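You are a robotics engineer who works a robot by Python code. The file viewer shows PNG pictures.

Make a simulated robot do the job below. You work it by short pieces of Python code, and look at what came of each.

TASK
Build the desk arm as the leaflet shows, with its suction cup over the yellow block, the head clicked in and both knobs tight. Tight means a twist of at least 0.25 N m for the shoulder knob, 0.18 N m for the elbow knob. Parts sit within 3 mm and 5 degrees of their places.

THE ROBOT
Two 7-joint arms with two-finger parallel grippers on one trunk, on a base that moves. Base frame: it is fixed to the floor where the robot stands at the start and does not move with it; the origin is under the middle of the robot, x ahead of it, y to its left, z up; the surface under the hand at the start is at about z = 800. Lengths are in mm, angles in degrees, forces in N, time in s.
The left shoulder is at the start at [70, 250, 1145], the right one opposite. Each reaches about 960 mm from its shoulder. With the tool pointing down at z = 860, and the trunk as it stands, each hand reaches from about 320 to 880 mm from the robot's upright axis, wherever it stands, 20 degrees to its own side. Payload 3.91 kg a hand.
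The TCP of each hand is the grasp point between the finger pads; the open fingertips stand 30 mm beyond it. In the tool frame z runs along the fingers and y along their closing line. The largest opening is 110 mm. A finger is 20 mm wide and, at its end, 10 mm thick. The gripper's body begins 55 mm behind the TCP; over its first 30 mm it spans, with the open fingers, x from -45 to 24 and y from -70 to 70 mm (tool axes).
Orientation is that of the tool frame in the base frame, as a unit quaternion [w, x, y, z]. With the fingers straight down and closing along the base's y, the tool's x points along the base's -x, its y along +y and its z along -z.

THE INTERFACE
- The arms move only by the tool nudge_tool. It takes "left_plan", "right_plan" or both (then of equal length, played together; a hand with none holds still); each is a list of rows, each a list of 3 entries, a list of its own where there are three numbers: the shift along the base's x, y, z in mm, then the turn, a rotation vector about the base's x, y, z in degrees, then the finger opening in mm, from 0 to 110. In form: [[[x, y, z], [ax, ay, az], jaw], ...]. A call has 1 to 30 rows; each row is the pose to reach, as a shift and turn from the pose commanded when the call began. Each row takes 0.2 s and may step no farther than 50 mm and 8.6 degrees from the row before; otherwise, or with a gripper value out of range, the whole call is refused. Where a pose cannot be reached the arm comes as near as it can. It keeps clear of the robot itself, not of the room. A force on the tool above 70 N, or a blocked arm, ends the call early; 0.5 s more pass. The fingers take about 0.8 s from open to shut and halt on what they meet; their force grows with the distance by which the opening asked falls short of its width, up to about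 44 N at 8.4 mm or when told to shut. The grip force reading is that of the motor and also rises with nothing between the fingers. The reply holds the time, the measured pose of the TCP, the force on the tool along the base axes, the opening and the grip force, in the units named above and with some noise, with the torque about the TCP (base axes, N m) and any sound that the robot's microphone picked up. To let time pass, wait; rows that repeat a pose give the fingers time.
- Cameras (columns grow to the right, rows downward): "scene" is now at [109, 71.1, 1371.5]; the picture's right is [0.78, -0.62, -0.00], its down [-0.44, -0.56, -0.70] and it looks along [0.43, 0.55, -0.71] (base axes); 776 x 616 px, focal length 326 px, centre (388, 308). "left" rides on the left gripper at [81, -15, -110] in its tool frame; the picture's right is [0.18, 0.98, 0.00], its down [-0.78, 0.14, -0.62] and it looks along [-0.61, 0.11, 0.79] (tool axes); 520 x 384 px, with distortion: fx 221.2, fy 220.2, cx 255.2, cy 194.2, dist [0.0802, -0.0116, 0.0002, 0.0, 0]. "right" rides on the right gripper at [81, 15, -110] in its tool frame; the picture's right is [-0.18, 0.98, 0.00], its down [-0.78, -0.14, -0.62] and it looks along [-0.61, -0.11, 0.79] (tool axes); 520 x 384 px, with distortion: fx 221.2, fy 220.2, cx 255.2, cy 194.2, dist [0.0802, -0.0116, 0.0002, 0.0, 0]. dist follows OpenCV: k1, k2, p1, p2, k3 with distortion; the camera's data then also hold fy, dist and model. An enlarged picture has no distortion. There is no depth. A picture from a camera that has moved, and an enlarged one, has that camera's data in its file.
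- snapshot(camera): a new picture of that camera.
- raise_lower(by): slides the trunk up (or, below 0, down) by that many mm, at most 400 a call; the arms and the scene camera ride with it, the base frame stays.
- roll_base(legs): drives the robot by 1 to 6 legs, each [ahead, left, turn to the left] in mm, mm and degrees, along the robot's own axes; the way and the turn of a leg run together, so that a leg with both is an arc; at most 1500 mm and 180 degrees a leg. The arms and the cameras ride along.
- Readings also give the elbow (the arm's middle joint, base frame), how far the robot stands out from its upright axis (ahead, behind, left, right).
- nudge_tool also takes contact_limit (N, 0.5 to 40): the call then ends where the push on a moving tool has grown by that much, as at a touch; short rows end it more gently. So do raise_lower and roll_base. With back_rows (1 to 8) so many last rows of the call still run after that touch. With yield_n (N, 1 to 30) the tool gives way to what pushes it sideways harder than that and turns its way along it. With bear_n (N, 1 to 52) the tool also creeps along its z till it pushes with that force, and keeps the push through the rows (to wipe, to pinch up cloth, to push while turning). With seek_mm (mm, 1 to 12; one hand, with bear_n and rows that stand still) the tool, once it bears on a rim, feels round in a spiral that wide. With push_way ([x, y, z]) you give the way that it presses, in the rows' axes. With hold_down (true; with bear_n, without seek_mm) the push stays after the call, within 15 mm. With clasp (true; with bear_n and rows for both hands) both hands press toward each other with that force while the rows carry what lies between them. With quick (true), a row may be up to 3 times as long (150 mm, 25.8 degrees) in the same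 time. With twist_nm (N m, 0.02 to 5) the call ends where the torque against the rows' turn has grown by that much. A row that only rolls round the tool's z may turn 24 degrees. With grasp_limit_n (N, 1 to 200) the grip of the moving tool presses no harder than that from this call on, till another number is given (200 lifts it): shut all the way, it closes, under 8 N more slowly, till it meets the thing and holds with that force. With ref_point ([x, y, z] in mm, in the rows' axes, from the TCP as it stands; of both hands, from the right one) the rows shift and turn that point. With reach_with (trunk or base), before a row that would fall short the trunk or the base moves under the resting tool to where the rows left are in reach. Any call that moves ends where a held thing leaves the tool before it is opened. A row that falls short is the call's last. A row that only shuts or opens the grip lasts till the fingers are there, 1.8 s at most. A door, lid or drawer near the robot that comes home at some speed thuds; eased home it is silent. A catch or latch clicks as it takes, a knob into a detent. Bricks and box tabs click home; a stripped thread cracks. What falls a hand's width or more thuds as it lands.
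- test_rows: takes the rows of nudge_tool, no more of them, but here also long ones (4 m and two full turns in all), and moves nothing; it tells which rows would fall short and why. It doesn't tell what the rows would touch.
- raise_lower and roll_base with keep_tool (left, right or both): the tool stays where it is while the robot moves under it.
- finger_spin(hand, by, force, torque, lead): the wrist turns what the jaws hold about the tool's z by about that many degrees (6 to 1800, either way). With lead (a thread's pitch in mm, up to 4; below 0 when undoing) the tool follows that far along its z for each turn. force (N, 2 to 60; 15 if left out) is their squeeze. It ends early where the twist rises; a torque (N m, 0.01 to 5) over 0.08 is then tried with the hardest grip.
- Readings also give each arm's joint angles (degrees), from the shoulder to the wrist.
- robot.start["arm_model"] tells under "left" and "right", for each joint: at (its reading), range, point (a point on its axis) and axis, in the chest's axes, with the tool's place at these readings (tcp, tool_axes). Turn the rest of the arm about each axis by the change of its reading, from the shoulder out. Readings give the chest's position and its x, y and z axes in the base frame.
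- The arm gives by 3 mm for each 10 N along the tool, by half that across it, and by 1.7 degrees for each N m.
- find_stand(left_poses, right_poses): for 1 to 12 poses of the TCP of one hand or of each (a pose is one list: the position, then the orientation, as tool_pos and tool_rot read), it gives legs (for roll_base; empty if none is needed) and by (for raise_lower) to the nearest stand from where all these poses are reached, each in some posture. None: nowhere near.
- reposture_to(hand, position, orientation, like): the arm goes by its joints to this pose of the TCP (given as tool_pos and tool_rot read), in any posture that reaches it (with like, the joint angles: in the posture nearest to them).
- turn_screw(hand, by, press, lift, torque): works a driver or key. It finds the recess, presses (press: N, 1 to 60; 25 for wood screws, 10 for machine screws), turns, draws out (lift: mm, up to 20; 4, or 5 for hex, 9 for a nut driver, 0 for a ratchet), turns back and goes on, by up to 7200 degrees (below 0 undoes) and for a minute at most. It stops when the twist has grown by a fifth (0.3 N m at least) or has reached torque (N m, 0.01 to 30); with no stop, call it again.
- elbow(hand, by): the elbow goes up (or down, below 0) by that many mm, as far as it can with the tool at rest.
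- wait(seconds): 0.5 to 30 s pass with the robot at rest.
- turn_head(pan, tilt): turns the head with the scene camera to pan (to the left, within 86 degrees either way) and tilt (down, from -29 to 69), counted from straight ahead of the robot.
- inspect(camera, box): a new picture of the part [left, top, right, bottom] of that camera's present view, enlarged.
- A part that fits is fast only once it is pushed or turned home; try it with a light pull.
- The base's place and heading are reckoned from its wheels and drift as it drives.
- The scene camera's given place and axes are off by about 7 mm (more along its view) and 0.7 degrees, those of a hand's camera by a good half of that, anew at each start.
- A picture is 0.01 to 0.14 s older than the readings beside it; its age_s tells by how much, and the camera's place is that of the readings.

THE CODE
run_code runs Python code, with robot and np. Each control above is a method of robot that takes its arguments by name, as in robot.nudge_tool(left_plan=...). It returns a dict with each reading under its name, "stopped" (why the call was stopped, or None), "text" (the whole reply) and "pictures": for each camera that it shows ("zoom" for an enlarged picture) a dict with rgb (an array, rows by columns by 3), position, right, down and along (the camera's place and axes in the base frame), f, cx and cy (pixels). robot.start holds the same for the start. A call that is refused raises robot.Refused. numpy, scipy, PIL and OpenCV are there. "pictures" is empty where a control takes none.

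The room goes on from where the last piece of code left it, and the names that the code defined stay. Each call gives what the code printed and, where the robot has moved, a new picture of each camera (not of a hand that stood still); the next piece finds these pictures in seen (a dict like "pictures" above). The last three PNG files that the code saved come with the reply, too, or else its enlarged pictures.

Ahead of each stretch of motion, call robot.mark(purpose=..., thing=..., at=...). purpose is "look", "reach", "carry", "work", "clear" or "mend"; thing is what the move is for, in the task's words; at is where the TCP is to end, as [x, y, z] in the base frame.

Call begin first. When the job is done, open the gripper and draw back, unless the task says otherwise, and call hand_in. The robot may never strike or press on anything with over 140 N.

Request:
begin()

```text
The code runs in /workdir/runs/start0.
time: 0.0
left_tool_pos: [473.3, 489.6, 1180.0]
left_tool_rot: [0.0, 0.0, 1.0, 0.0]
left_contact_force: [0.2, 0.5, -0.1]
left_moment: [-0.03, 0.01, 0.01]
left_width: 110.0
left_grasp_force: 0.0
left_joint angles: [124.0, 75.6, -94.8, 102.0, 104.8, -115.4, 29.3]
left_elbow: [171.7, 630.7, 1207.4]
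right_tool_pos: [566.6, 115.5, 1135.7]
right_tool_rot: [-0.001, 0.0, 1.0, 0.0]
right_contact_force: [0.4, 0.1, 0.7]
right_moment: [0.0, -0.02, 0.0]
right_width: 109.7
right_grasp_force: 0.1
right_joint angles: [98.6, -0.9, -72.9, 74.3, -86.2, 108.4, -102.9]
right_elbow: [462.7, -224.4, 1211.6]
trunk travel left (down, up): [-580.0, 360.0]
robot x, y, heading: [-1.3, -1.0, -0.1]
stands out: [613.0, 290.0, 706.0, 310.0]
chest position: [4.4, 3.2, 1144.1]
chest axes: [[1.0, 0.0, -0.0037], [0.0, 1.0, -0.0022], [0.0037, 0.0022, 1.0]]
head pan, tilt: [51.6, 45.2]
at 0 s; pictures: scene, right, left
```

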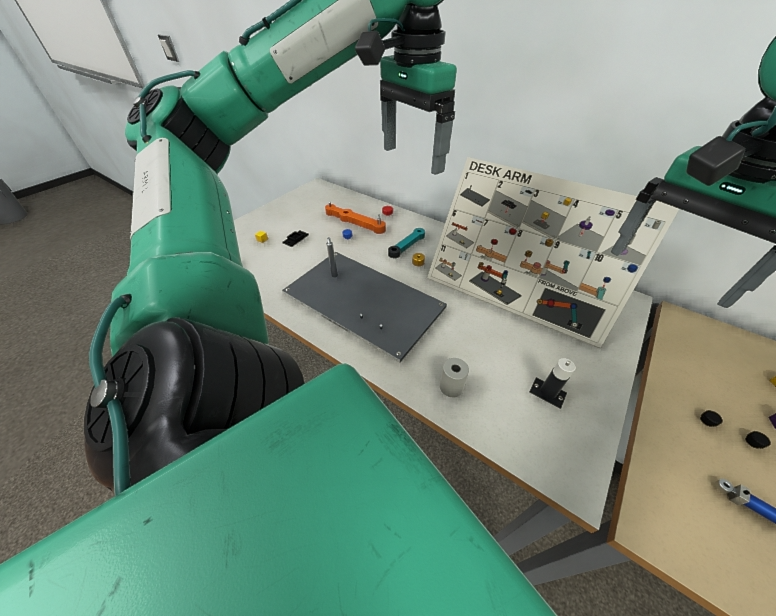

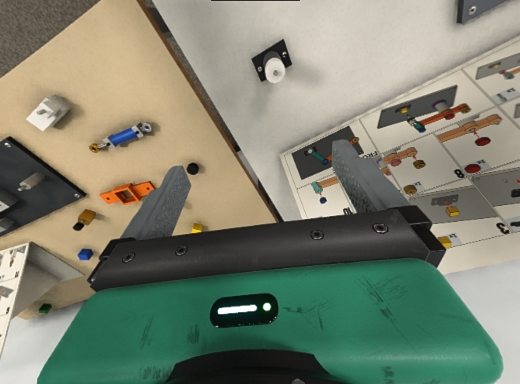

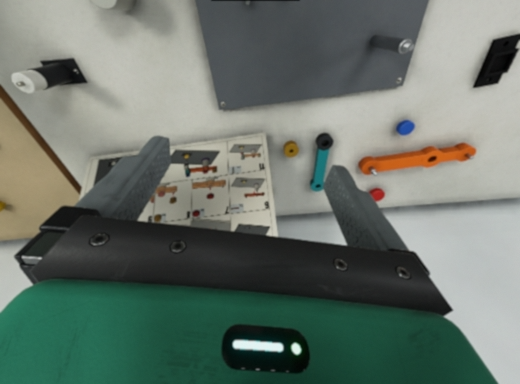

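```python
from PIL import Image
import json
def save(p,name,scale=1):
    im=Image.fromarray(np.asarray(p['rgb']).astype(np.uint8))
    if scale!=1: im=im.resize((int(im.width*scale),int(im.height*scale)),Image.LANCZOS)
    im.save(name)
print(robot.start.keys())
print(robot.start['arm_model'])
r=robot.inspect(camera='scene',box=[420,145,690,355])
print(r['text']); p=r['pictures']['zoom']; print({k:v for k,v in p.items() if k!='rgb'}, p['rgb'].shape)
save(p,'leaf.png',1.5)
```

```text
dict_keys(['stopped', 'text', 'time', 'left_tool_pos', 'left_tool_rot', 'left_contact_force', 'left_moment', 'left_width', 'left_grasp_force', 'left_joint angles', 'left_elbow', 'right_tool_pos', 'right_tool_rot', 'right_contact_force', 'right_moment', 'right_width', 'right_grasp_force', 'right_joint angles', 'right_elbow', 'trunk travel left (down, up)', 'robot x, y, heading', 'stands out', 'chest position', 'chest axes', 'head pan, tilt', 'pictures', 'arm_model'])
{'left': {'at': [124.0, 75.63, -94.84, 101.96, 104.76, -115.4, 29.34], 'range': [[-66.0, 170.0], [-23.0, 147.0], [-147.0, 147.0], [2.0, 144.0], [-164.0, 164.0], [-115.0, 115.0], [-172.0, 172.0]], 'point': [[65.8, 171.9, 1.0], [65.8, 247.5, 1.1], [90.4, 363.7, 18.1], [164.8, 629.9, 67.2], [265.3, 595.3, 123.2], [462.7, 483.6, 232.1], [463.1, 483.9, 177.1]], 'axis': [[0.0, -1.0, -0.0022], [-0.5622, -0.0018, 0.827], [-0.2052, -0.9684, -0.1417], [0.4926, 0.0229, -0.87], [-0.7848, 0.4437, -0.4327], [-0.4892, -0.8722, -0.007], [-0.007, -0.0041, 1.0]], 'slides': [False, False, False, False, False, False, False], 'tcp': [464.1, 484.4, 42.1], 'tool_axes': [[-1.0, -0.0008, -0.007], [-0.0009, 1.0, 0.0041], [0.007, 0.0041, -1.0]]}, 'right': {'at': [98.61, -0.92, -72.94, 74.26, -86.15, 108.42, -102.92], 'range': [[-66.0, 170.0], [-23.0, 147.0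], [-147.0, 147.0], [2.0, 144.0], [-164.0, 164.0], [-115.0, 115.0], [-172.0, 172.0]], 'point': [[65.8, -176.9, 0.2], [65.8, -252.5, 0.0], [184.4, -250.6, 18.4], [459.8, -227.1, 67.1], [504.1, -122.7, 106.4], [556.9, 109.7, 187.0], [557.3, 109.9, 132.0]], 'axis': [[0.0, -1.0, -0.0022], [0.1532, 0.0022, -0.9882], [0.9881, 0.0157, 0.1533], [-0.1419, -0.2953, 0.9448], [0.2102, 0.9237, 0.3203], [-0.9747, 0.2236, -0.0054], [0.0063, 0.0032, -1.0]], 'slides': [False, False, False, False, False, False, False], 'tcp': [558.1, 110.4, -3.0], 'tool_axes': [[-1.0, 0.0001, -0.0063], [0.0001, 1.0, 0.0032], [0.0063, 0.0032, -1.0]]}}
2.87 times; it has an f, cx and cy of its own
{'position': array([ 109. ,   71.1, 1371.5]), 'right': array([ 0.7839, -0.6209, -0.0015]), 'down': array([-0.4434, -0.5582, -0.7013]), 'along': array([ 0.4346,  0.5504, -0.7129]), 'f': 938.2, 'cx': -92.0, 'cy': 474.7, 'age_s': 0.028} (616, 776, 3)
at 0 s; pictures: leaf.png
```

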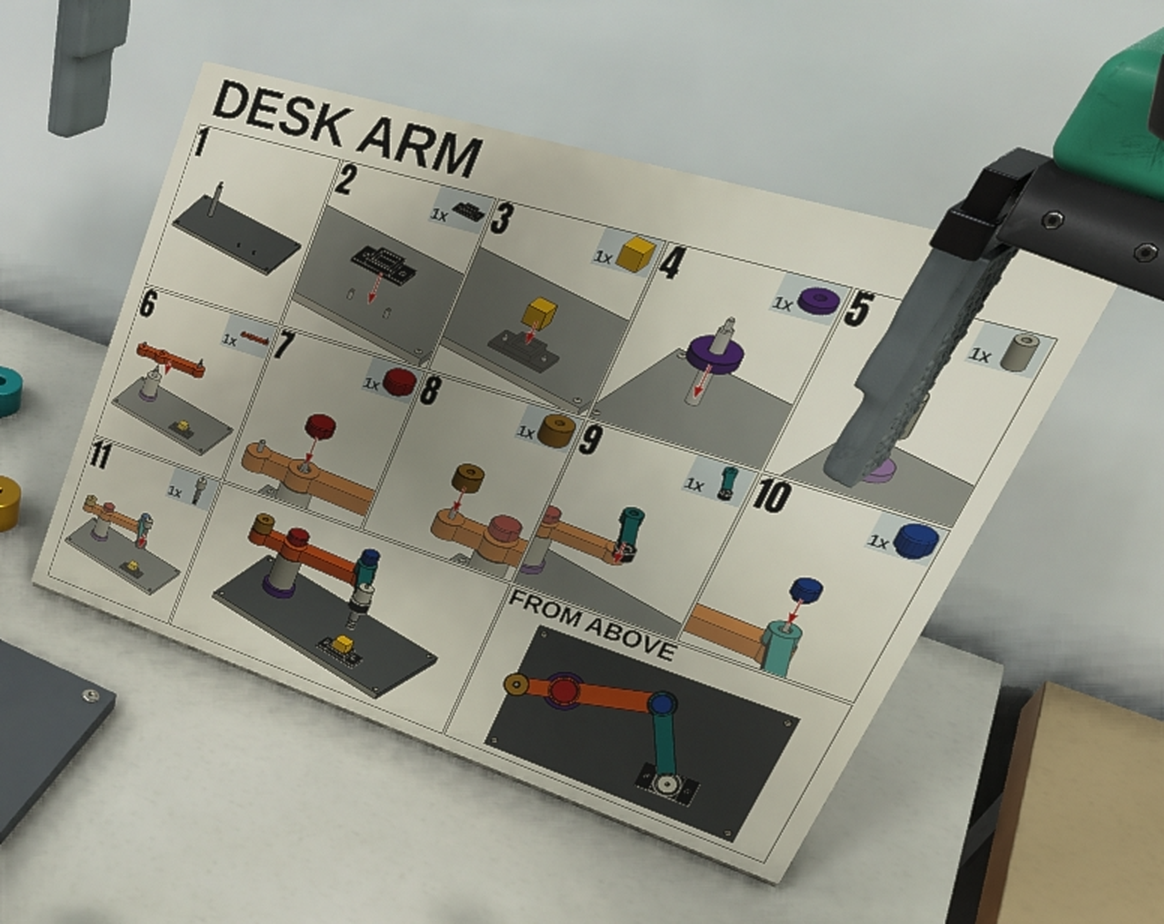

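```python
def zoom(cam,box,name=None,scale=1):
    r=robot.inspect(camera=cam,box=[int(b) for b in box]); p=r['pictures']['zoom']
    if name: save(p,name,scale)
    return p
zoom('scene',[450,160,580,263],'z1.png',1.5)
zoom('scene',[540,185,670,288],'z2.png',1.5)
zoom('scene',[425,205,555,308],'z3.png',1.5)
```

```text
at 0 s; pictures: z1.png, z2.png, z3.png
```

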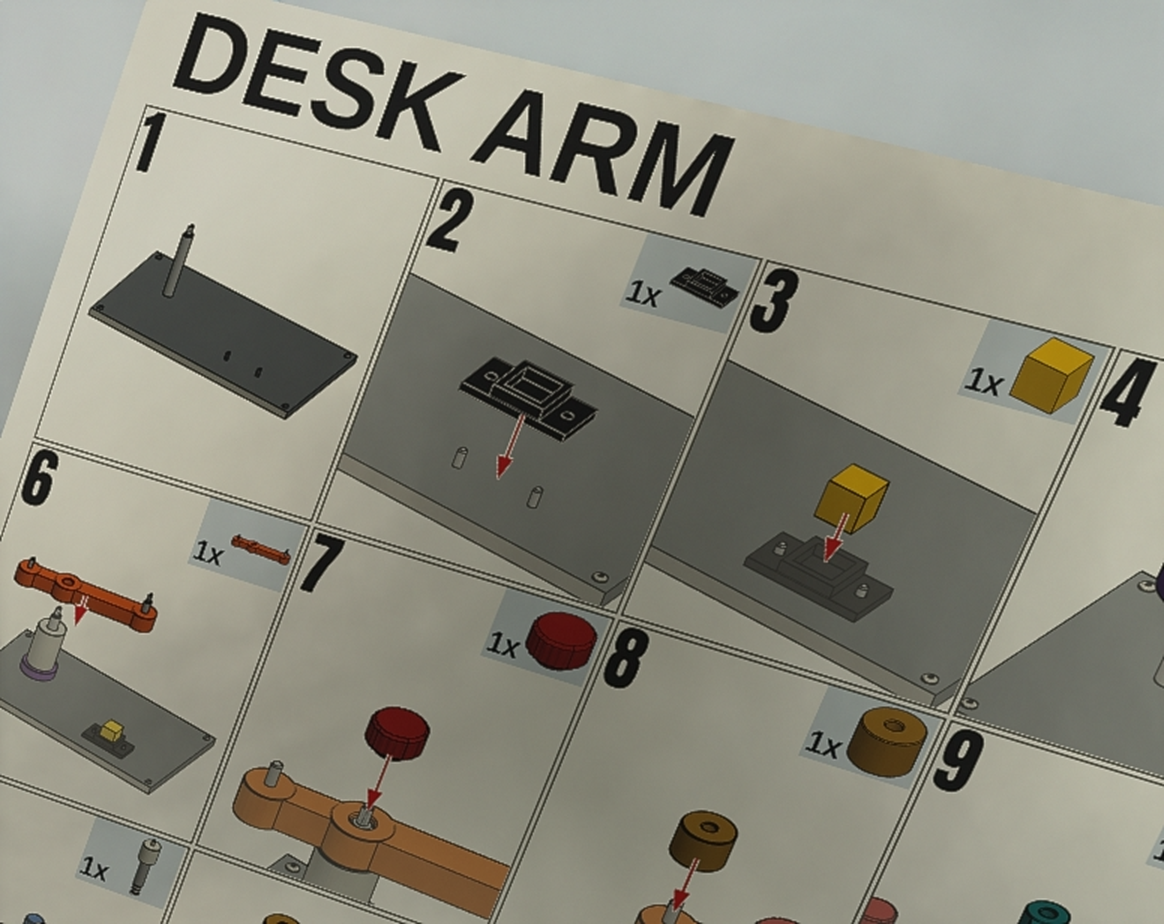

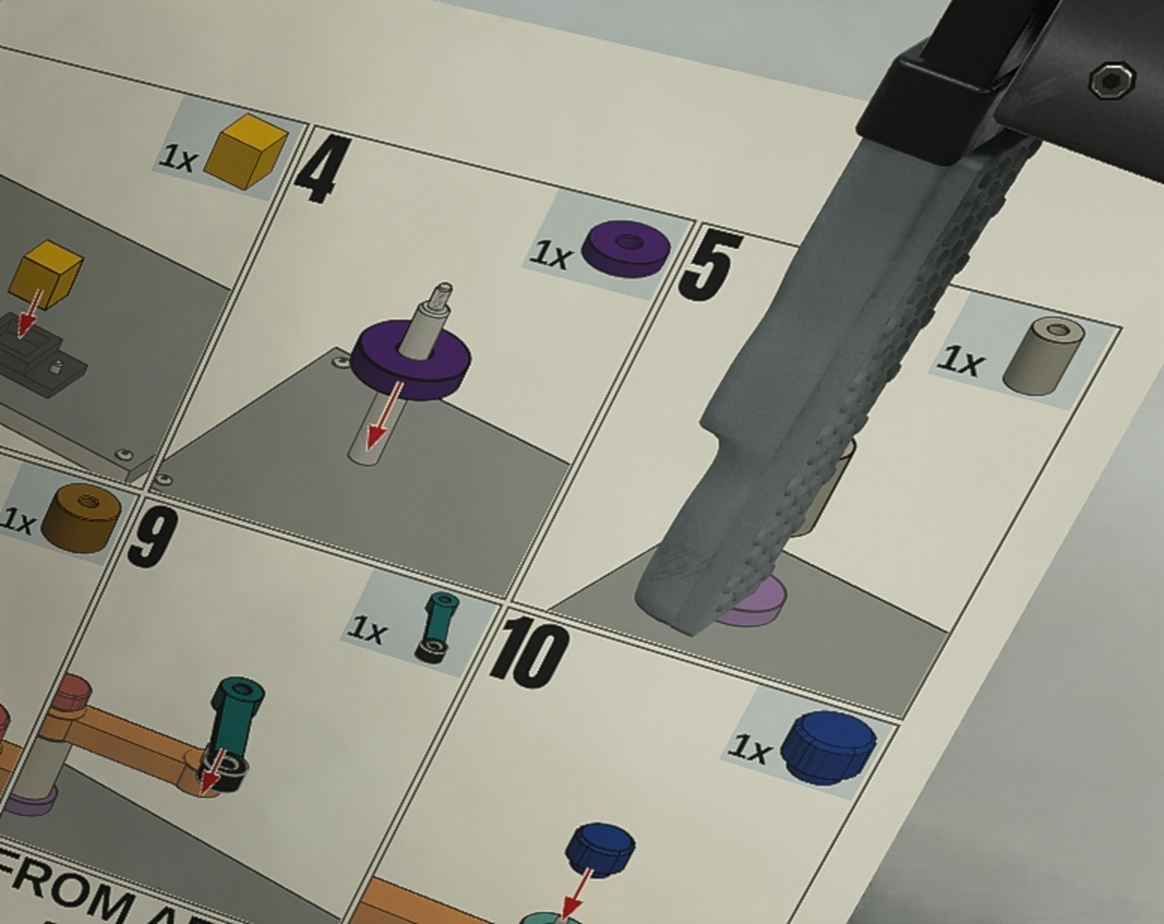

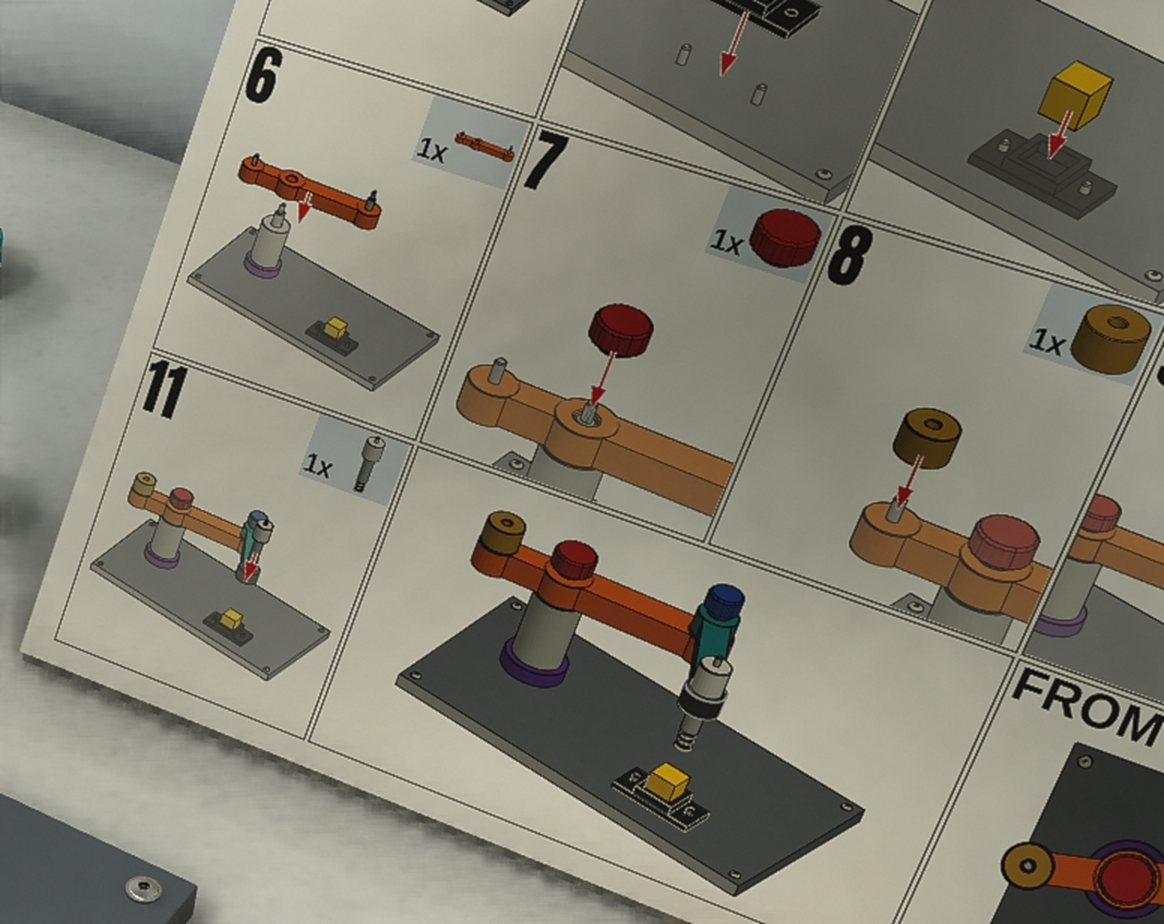

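```python
zoom('scene',[515,245,645,348],'z1.png',1.5)
zoom('scene',[310,180,440,283],'z2.png',1.5)
zoom('scene',[230,185,360,288],'z3.png',1.5)
```

```text
at 0 s; pictures: z1.png, z2.png, z3.png
```

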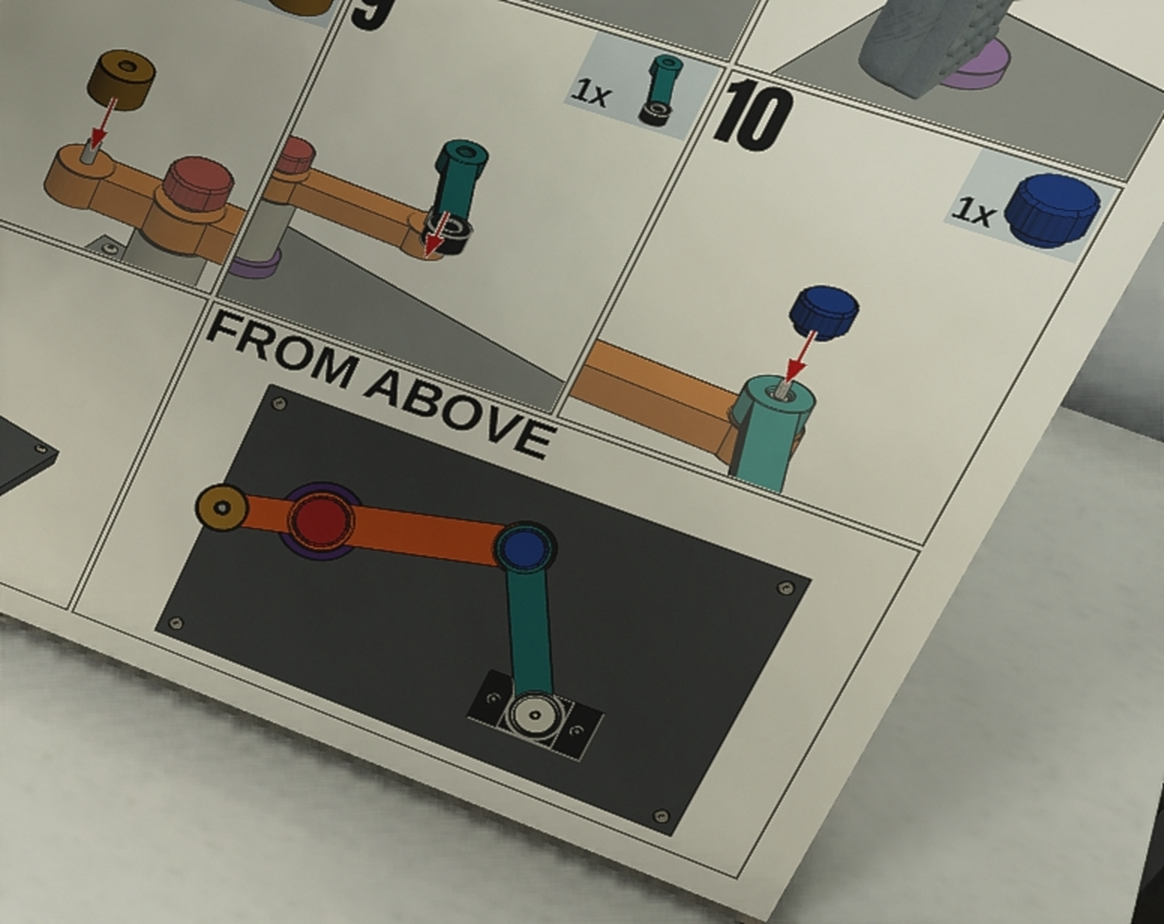

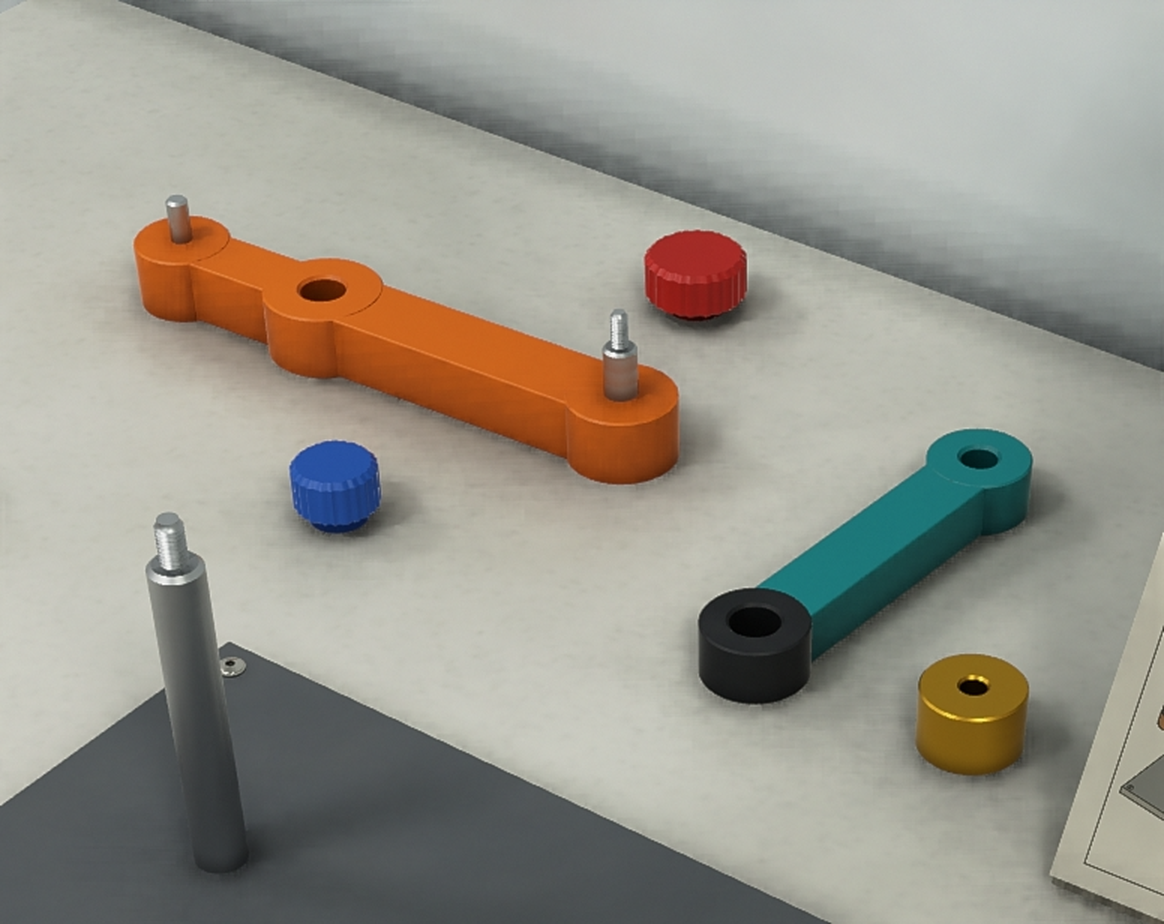

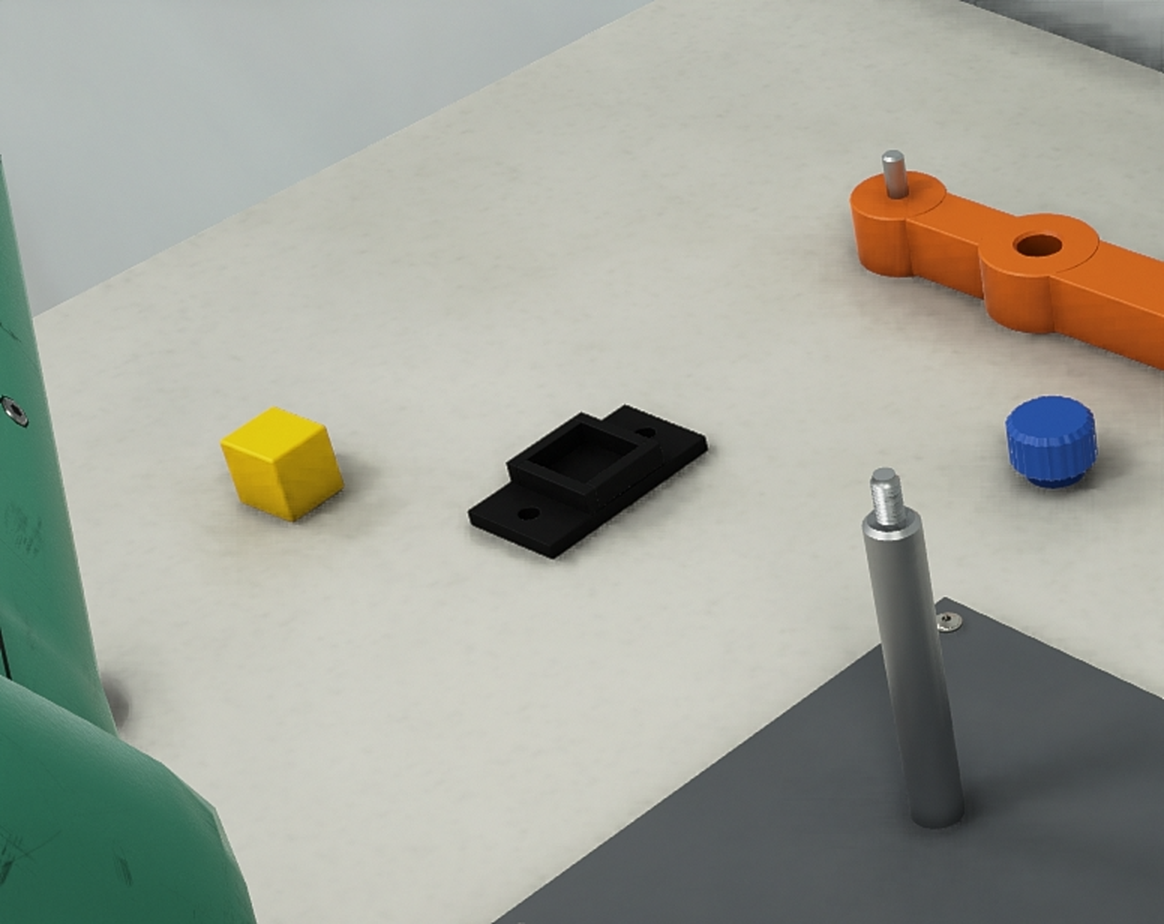

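```python
Z={}
Z['a']=zoom('scene',[310,180,440,283])
Z['b']=zoom('scene',[230,185,360,288])
Z['c']=zoom('scene',[325,270,455,373],'z1.png',1.5)
Z['d']=zoom('scene',[420,320,590,455],'z2.png',1.5)
Z['e']=zoom('right',[225,20,325,100],'z3.png',1.5)
for k in Z: print(k,{kk:v for kk,v in Z[k].items() if kk!='rgb'},Z[k]['rgb'].shape)
for k,p in robot.start['pictures'].items(): print(k,{kk:v for kk,v in p.items() if kk!='rgb'})
```

```text
a {'position': array([ 109. ,   71.1, 1371.5]), 'right': array([ 0.7839, -0.6209, -0.0015]), 'down': array([-0.4434, -0.5582, -0.7013]), 'along': array([ 0.4346,  0.5504, -0.7129]), 'f': 1948.6, 'cx': 465.6, 'cy': 764.6, 'age_s': 0.028} (616, 776, 3)
b {'position': array([ 109. ,   71.1, 1371.5]), 'right': array([ 0.7839, -0.6209, -0.0015]), 'down': array([-0.4434, -0.5582, -0.7013]), 'along': array([ 0.4346,  0.5504, -0.7129]), 'f': 1948.6, 'cx': 943.1, 'cy': 734.8, 'age_s': 0.028} (616, 776, 3)
c {'position': array([ 109. ,   71.1, 1371.5]), 'right': array([ 0.7839, -0.6209, -0.0015]), 'down': array([-0.4434, -0.5582, -0.7013]), 'along': array([ 0.4346,  0.5504, -0.7129]), 'f': 1948.6, 'cx': 376.1, 'cy': 227.4, 'age_s': 0.028} (616, 776, 3)
d {'position': array([ 109. ,   71.1, 1371.5]), 'right': array([ 0.7839, -0.6209, -0.0015]), 'down': array([-0.4434, -0.5582, -0.7013]), 'along': array([ 0.4346,  0.5504, -0.7129]), 'f': 1489.6, 'cx': -145.9, 'cy': -54.8, 'age_s': 0.028} (616, 776, 3)
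e {'position': array([ 487.1,  130.3, 1248.8]), 'right': array([ 0.1804,  0.9836, -0.0029]), 'down': array([ 0.7765, -0.1406,  0.6142]), 'along': array([ 0.6037, -0.1131, -0.7892]), 'f': 1132.8, 'cx': 161.0, 'cy': 859.7, 'age_s': 0.035} (385, 520, 3)
scene {'position': array([ 109. ,   71.1, 1371.5]), 'right': array([ 0.7839, -0.6209, -0.0015]), 'down': array([-0.4434, -0.5582, -0.7013]), 'along': array([ 0.4346,  0.5504, -0.7129]), 'f': 326.4, 'cx': 388.0, 'cy': 308.0, 'age_s': 0.028}
right {'position': array([ 487.1,  130.3, 1248.8]), 'right': array([ 0.1804,  0.9836, -0.0029]), 'down': array([ 0.7765, -0.1406,  0.6142]), 'along': array([ 0.6037, -0.1131, -0.7892]), 'f': 221.2, 'cx': 255.2, 'cy': 194.2, 'fy': 220.2, 'dist': array([ 0.0802, -0.0116,  0.0002,  0.    ,  0.    ]), 'model': 'radial', 'age_s': 0.035}
left {'position': array([ 391.7,  474.5, 1290.6]), 'right': array([-1.799e-01,  9.836e-01, -7.000e-04]), 'down': array([0.7759, 0.1424, 0.6146]), 'along': array([ 0.6047,  0.1101, -0.7888]), 'f': 221.2, 'cx': 255.2, 'cy': 194.2, 'fy': 220.2, 'dist': array([ 0.0802, -0.0116,  0.0002,  0.    ,  0.    ]), 'model': 'radial', 'age_s': 0.036}
at 0 s; pictures: z1.png, z2.png, z3.png
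```

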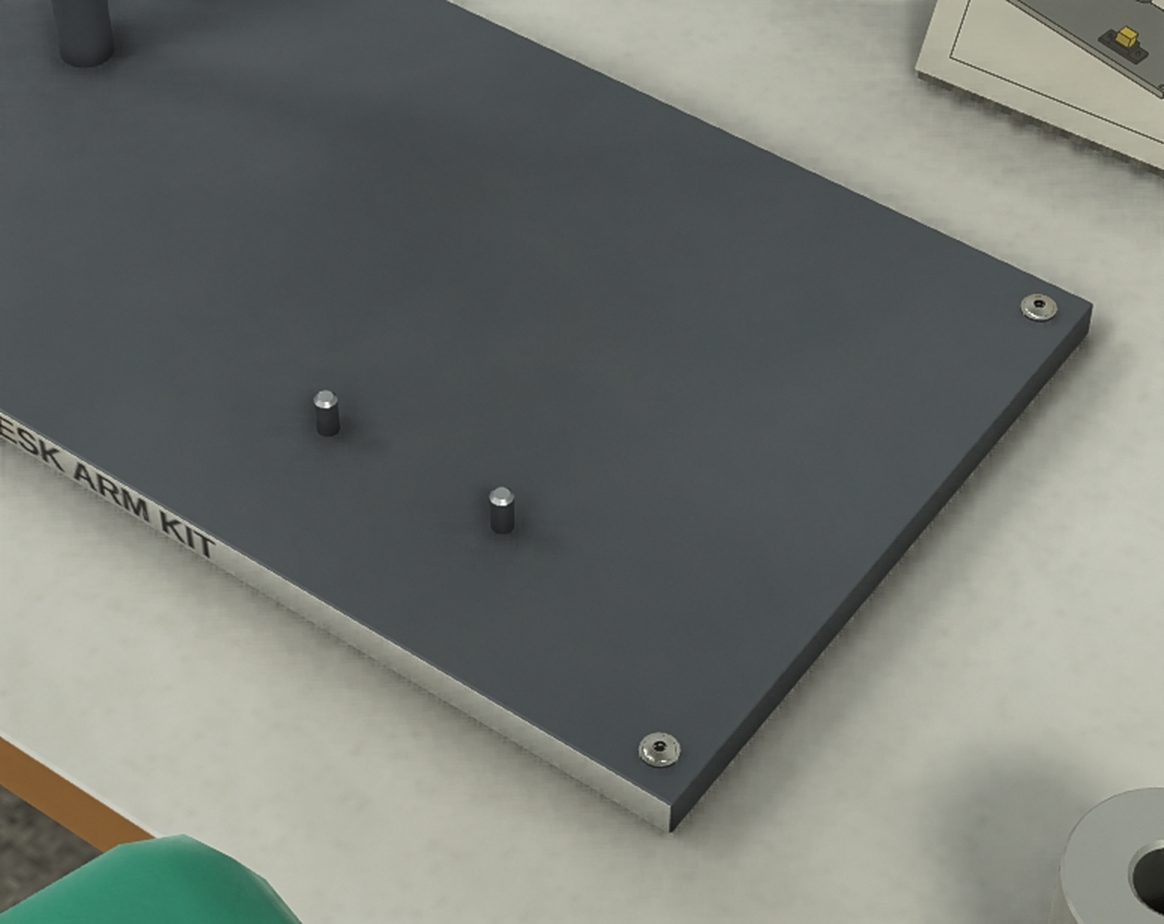

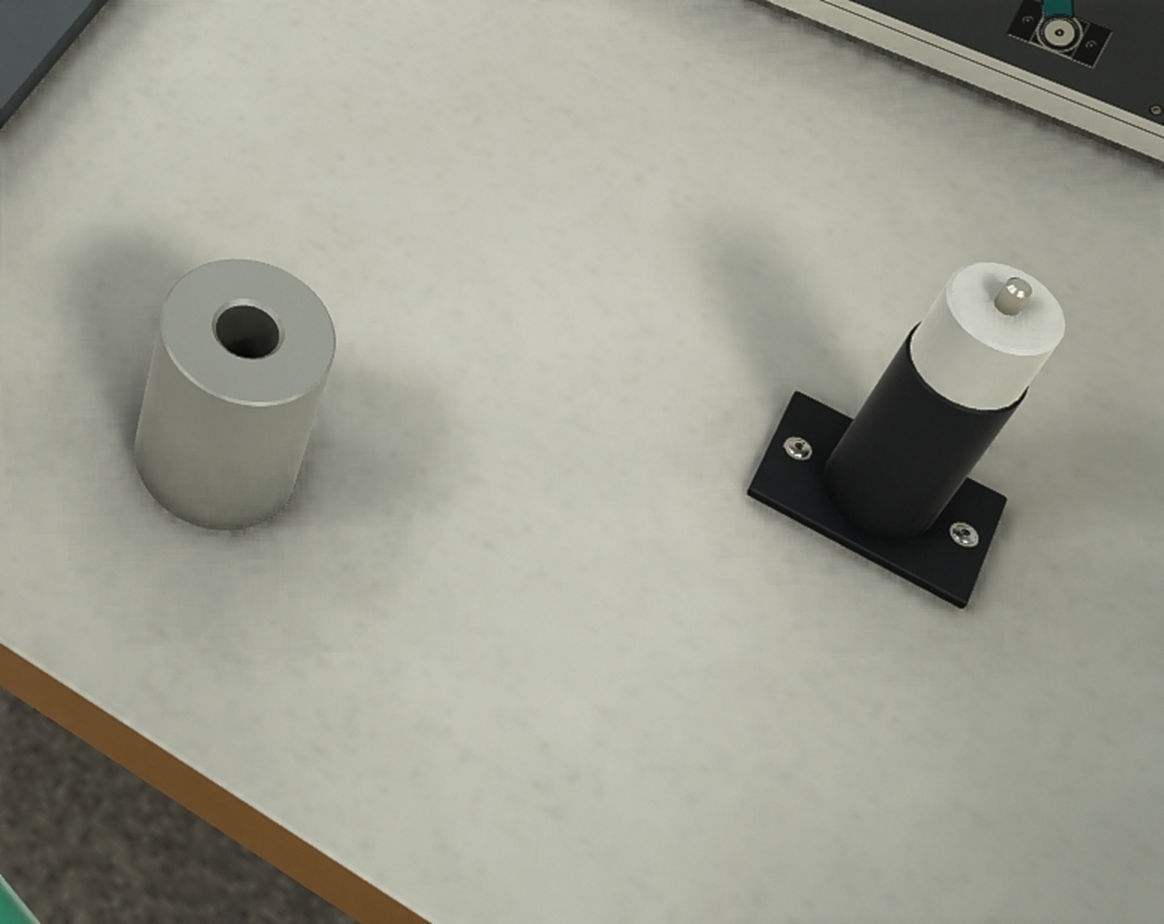

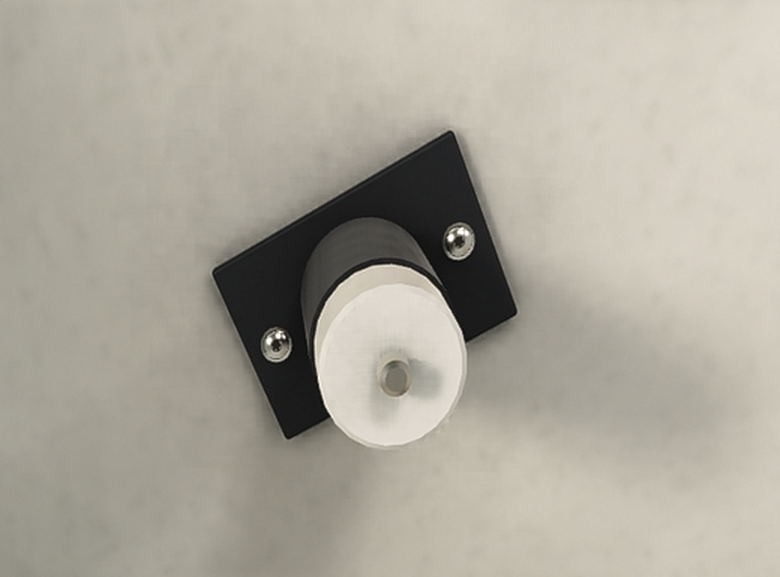

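```python
import cv2
from scipy.spatial.transform import Rotation as Rot
from scipy.optimize import least_squares
np.set_printoptions(precision=2,suppress=True,linewidth=160)
def ray(p,u,v,s=1):
    u=u/s; v=v/s
    if 'dist' in p:
        K=np.array([[p['f'],0,p['cx']],[0,p['fy'],p['cy']],[0,0,1]])
        x,y=cv2.undistortPoints(np.array([[[u,v]]],float),K,np.array(p['dist'],float))[0,0]
    else:
        x=(u-p['cx'])/p['f']; y=(v-p['cy'])/p.get('fy',p['f'])
    d=x*p['right']+y*p['down']+p['along']
    return np.array(p['position'],float),d/np.linalg.norm(d)
def onz(p,u,v,z,s=1):
    o,d=ray(p,u,v,s); return o+d*(z-o[2])/d[2]
def proj(p,X,s=1):
    X=np.atleast_2d(X)-p['position']
    x=X@p['right']/(X@p['along']); y=X@p['down']/(X@p['along'])
    if 'dist' in p:
        k1,k2,p1,p2,k3=p['dist']; r2=x*x+y*y; a=1+k1*r2+k2*r2*r2+k3*r2**3
        x,y=x*a+2*p1*x*y+p2*(r2+2*x*x), y*a+p1*(r2+2*y*y)+2*p2*x*y
    return np.stack([x*p['f']+p['cx'],y*p.get('fy',p['f'])+p['cy']],1)*s
def tri(rays):
    A=np.zeros((3,3));b=np.zeros(3)
    for o,d in rays:
        M=np.eye(3)-np.outer(d,d);A+=M;b+=M@o
    X=np.linalg.solve(A,b)
    return X,[float(np.linalg.norm(np.cross(X-o,d))) for o,d in rays]
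S0=robot.start['pictures']['scene']
for n,(u,v) in dict(plNL=(283,291),plFL=(336,252),plFR=(446,308),plNR=(400,361),tabNR=(598,531),tabFR=(652,297),tabFL=(319,178),tabN=(266,316),
   cube=(261,240),nest=(296,239),post=(334,276),blue=(347,237),red=(387,214),brass=(418,263),sleeve=(452,386),stand=(548,391),leafL=(428,278),leafR=(601,347),orL=(331,214),orR=(379,230),tealA=(394,255),tealB=(419,237)).items():
    print(n,onz(S0,u,v,800))
Z['l1']=zoom('left',[350,10,440,76],'z1.png',2)
Z['l2']=zoom('left',[270,100,420,210],'z2.png',2)
Z['l3']=zoom('left',[370,20,520,180],'z3.png',2)
```

```text
plNL [282.78 729.96 800.  ]
plFL [481.21 789.97 800.  ]
plFR [568.89 423.75 800.  ]
plNR [379.55 373.11 800.  ]
tabNR [413.68 -39.29 800.  ]
tabFR [1005.86  126.57  800.  ]
tabFL [ 696.62 1263.49  800.  ]
tabN [211.41 673.36 800.  ]
cube [333.04 987.86 800.  ]
nest [420.34 925.39 800.  ]
post [418.21 699.36 800.  ]
blue [550.34 836.09 800.  ]
red [735.27 868.69 800.  ]
brass [635.46 599.89 800.  ]
sleeve [421.97 262.68 800.  ]
stand [561.42 137.79 800.  ]
leafL [612.47 534.22 800.  ]
leafR [748.92 127.36 800.  ]
orL [585.07 988.31 800.  ]
orR [652.91 805.73 800.  ]
tealA [606.05 671.77 800.  ]
tealB [726.39 695.99 800.  ]
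at 0 s; pictures: z1.png, z2.png, z3.png
```

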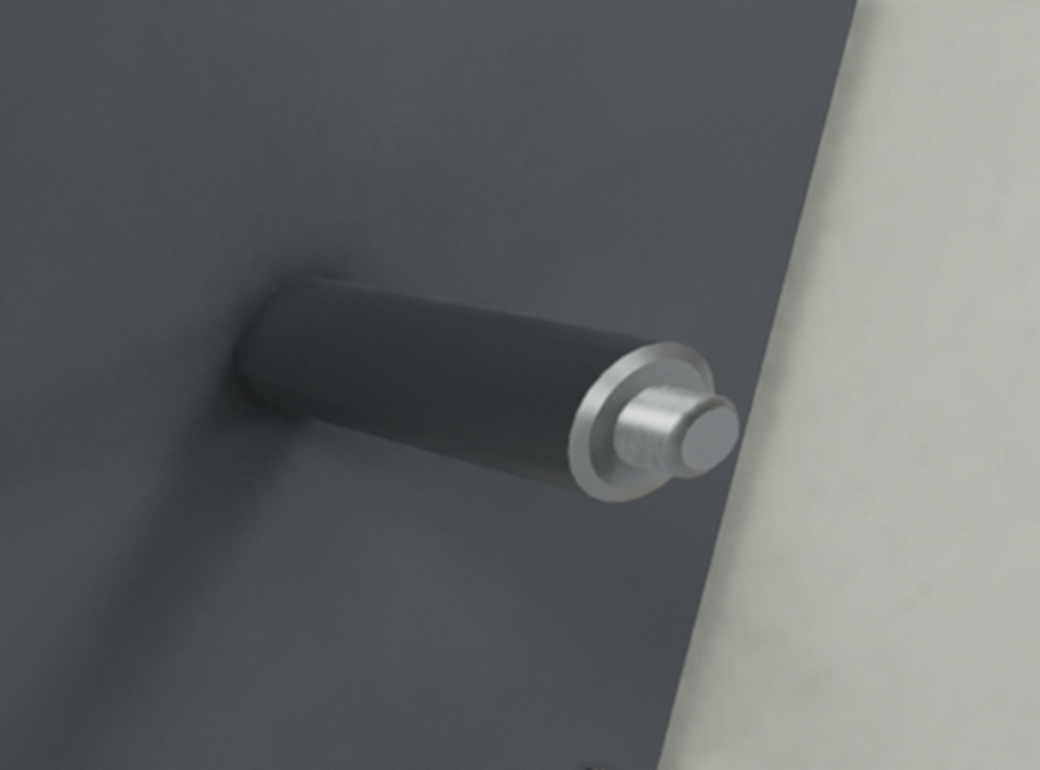

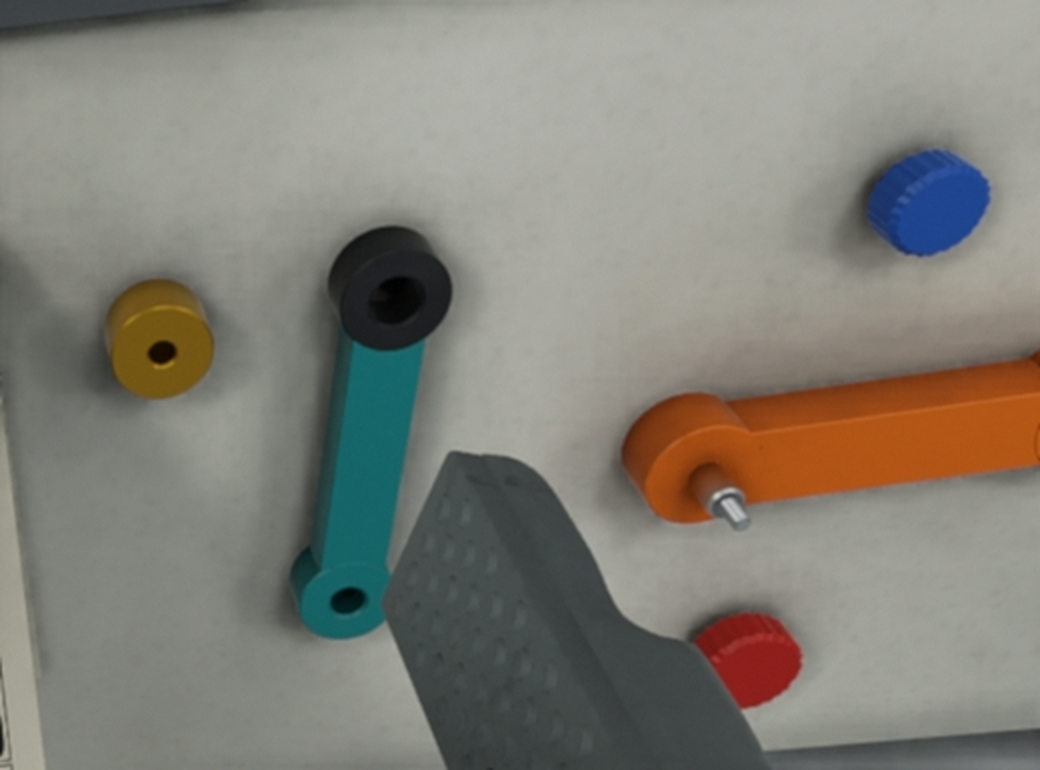

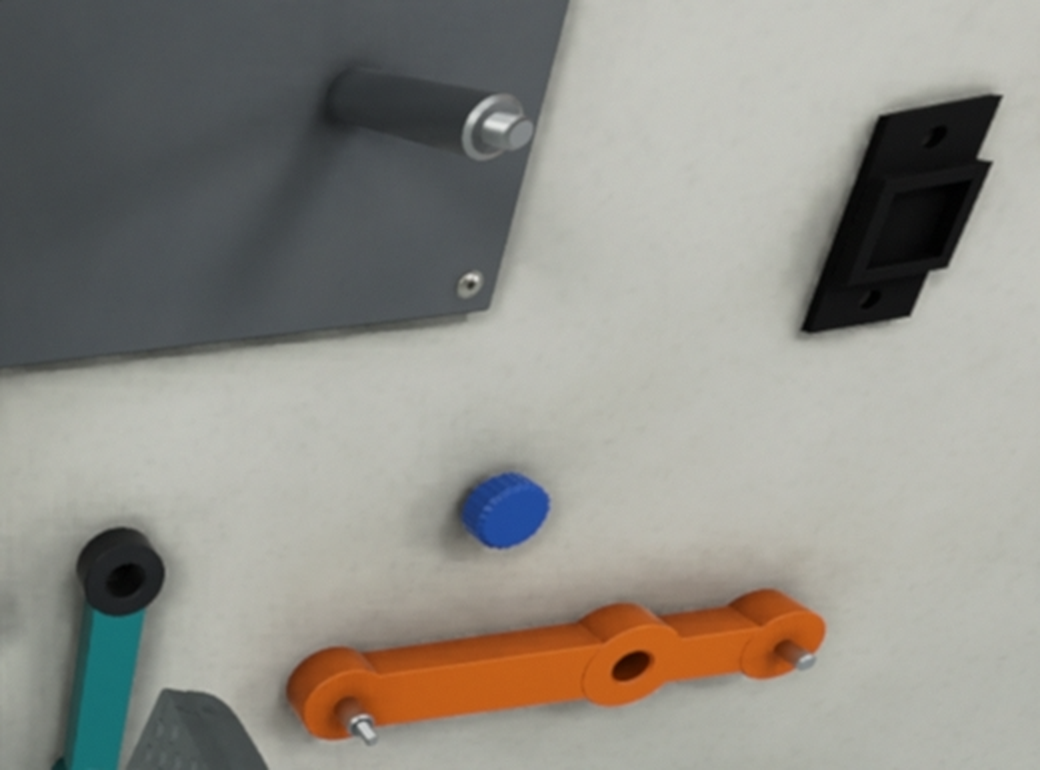

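```python
F={'posttop':[('a',168,520,1.5),('l1',709,438,2)],
'postsh':[('a',176,567,1.5),('l1',645,422,2)],
'screwFL':[('a',231,664,1.5),('l3',470,285,2)],
'brass':[('a',973,685,1.5),('l2',162,353,2)],
'ring':[('a',755,620,1.5),('l2',396,300,2)],
'tealhole':[('a',979,458,1.5),('l2',349,600,2)],
'stud':[('a',618,313,1.5),('l2',741,524,2)],
'orhole':[('a',322,288,1.5),('l3',632,665,2)],
'orpin':[('a',177,199,1.5),('l3',808,661,2)],
'blue':[('a',334,461,1.5),('l2',938,212,2)],
'nestN':[('b',528,514,1.5),('l3',935,136,2)],
'nestF':[('b',645,433,1.5),('l3',871,299,2)],
'headtip':[('d',1018,286,1.5),('e',397,379,1.5)],
'standL':[('d',797,447,1.5),('e',459,242,1.5)],
'standR':[('d',964,534,1.5),('e',276,345,1.5)],
}
for n,o in F.items():
    X,e=tri([ray(Z[k],u,v,s) for k,u,v,s in o]); print(n,X,np.round(e,1))
```

```text
posttop [395.62 664.31 950.86] [6.9 6.9]
postsh [395.71 664.66 936.29] [7.2 7.2]
screwFL [442.16 733.74 844.8 ] [8.1 8.1]
brass [612.57 590.3  836.4 ] [10.2 10.2]
ring [579.4  654.68 840.78] [10.3 10.3]
tealhole [697.2  683.37 835.65] [12. 12.]
stud [612.57 767.2  885.36] [10.6 10.6]
orhole [561.97 864.44 872.17] [9.5 9.5]
orpin [537.37 909.96 894.93] [8.6 8.6]
blue [515.6  787.69 860.07] [8.9 8.9]
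nestN [369.76 861.65 846.46] [6.1 6.1]
nestF [418.17 875.47 850.1 ] [6.8 6.8]
headtip [549.19 140.35 912.03] [5.7 5.7]
standL [542.55 162.15 815.2 ] [5.1 5.1]
standR [555.62 118.66 813.28] [5.9 5.9]
at 0 s; pictures: none, as the robot has not moved
```

```python
L0=robot.start['pictures']['left']; R0=robot.start['pictures']['right']
print('red',onz(Z['l2'],753,668,822,2),onz(Z['a'],697,252,822,1.5))
print('orhole',onz(Z['l3'],632,665,830,2),onz(Z['a'],322,288,830,1.5))
print('back edge',onz(L0,280,215,800),onz(L0,515,197,800))
print('plate far',onz(L0,219,110,812),onz(L0,404,85,812))
print('chest edge',onz(S0,345,365,800),onz(S0,555,614,800))
print('purple?',onz(Z['b'],90,700,800,1.5))
print('leaflet top',[ray(S0,*q) for q in [(467,156),(678,208)]])
q=[0,0,1,0]
r=robot.find_stand(left_poses=[[705,835,840]+q,[330,975,840]+q,[230,830,840]+q,[380,480,850]+q,[620,590,840]+q,[410,685,1000]+q],right_poses=[[422,262,870]+q,[555,138,900]+q,[410,685,1020]+q,[380,480,1000]+q])
print(r['text'])
```

```text
red [697.27 858.19 822.  ] [737.69 867.03 822.  ]
orhole [572.75 913.23 830.  ] [604.88 920.16 830.  ]
back edge [833.17 631.3  800.  ] [ 653.67 1216.01  800.  ]
plate far [551.53 426.41 812.  ] [445.37 773.44 812.  ]
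chest edge [282.74 437.   800.  ] [284.05 -50.02 800.  ]
purple? [239.27 914.45 800.  ]
leaflet top [(array([ 109. ,   71.1, 1371.5]), array([ 0.74,  0.58, -0.34])), (array([ 109. ,   71.1, 1371.5]), array([ 0.92,  0.12, -0.36]))]
legs: [[75.0, 450.0, 0.0]]
by: 200.0
at 0 s; pictures: scene
```

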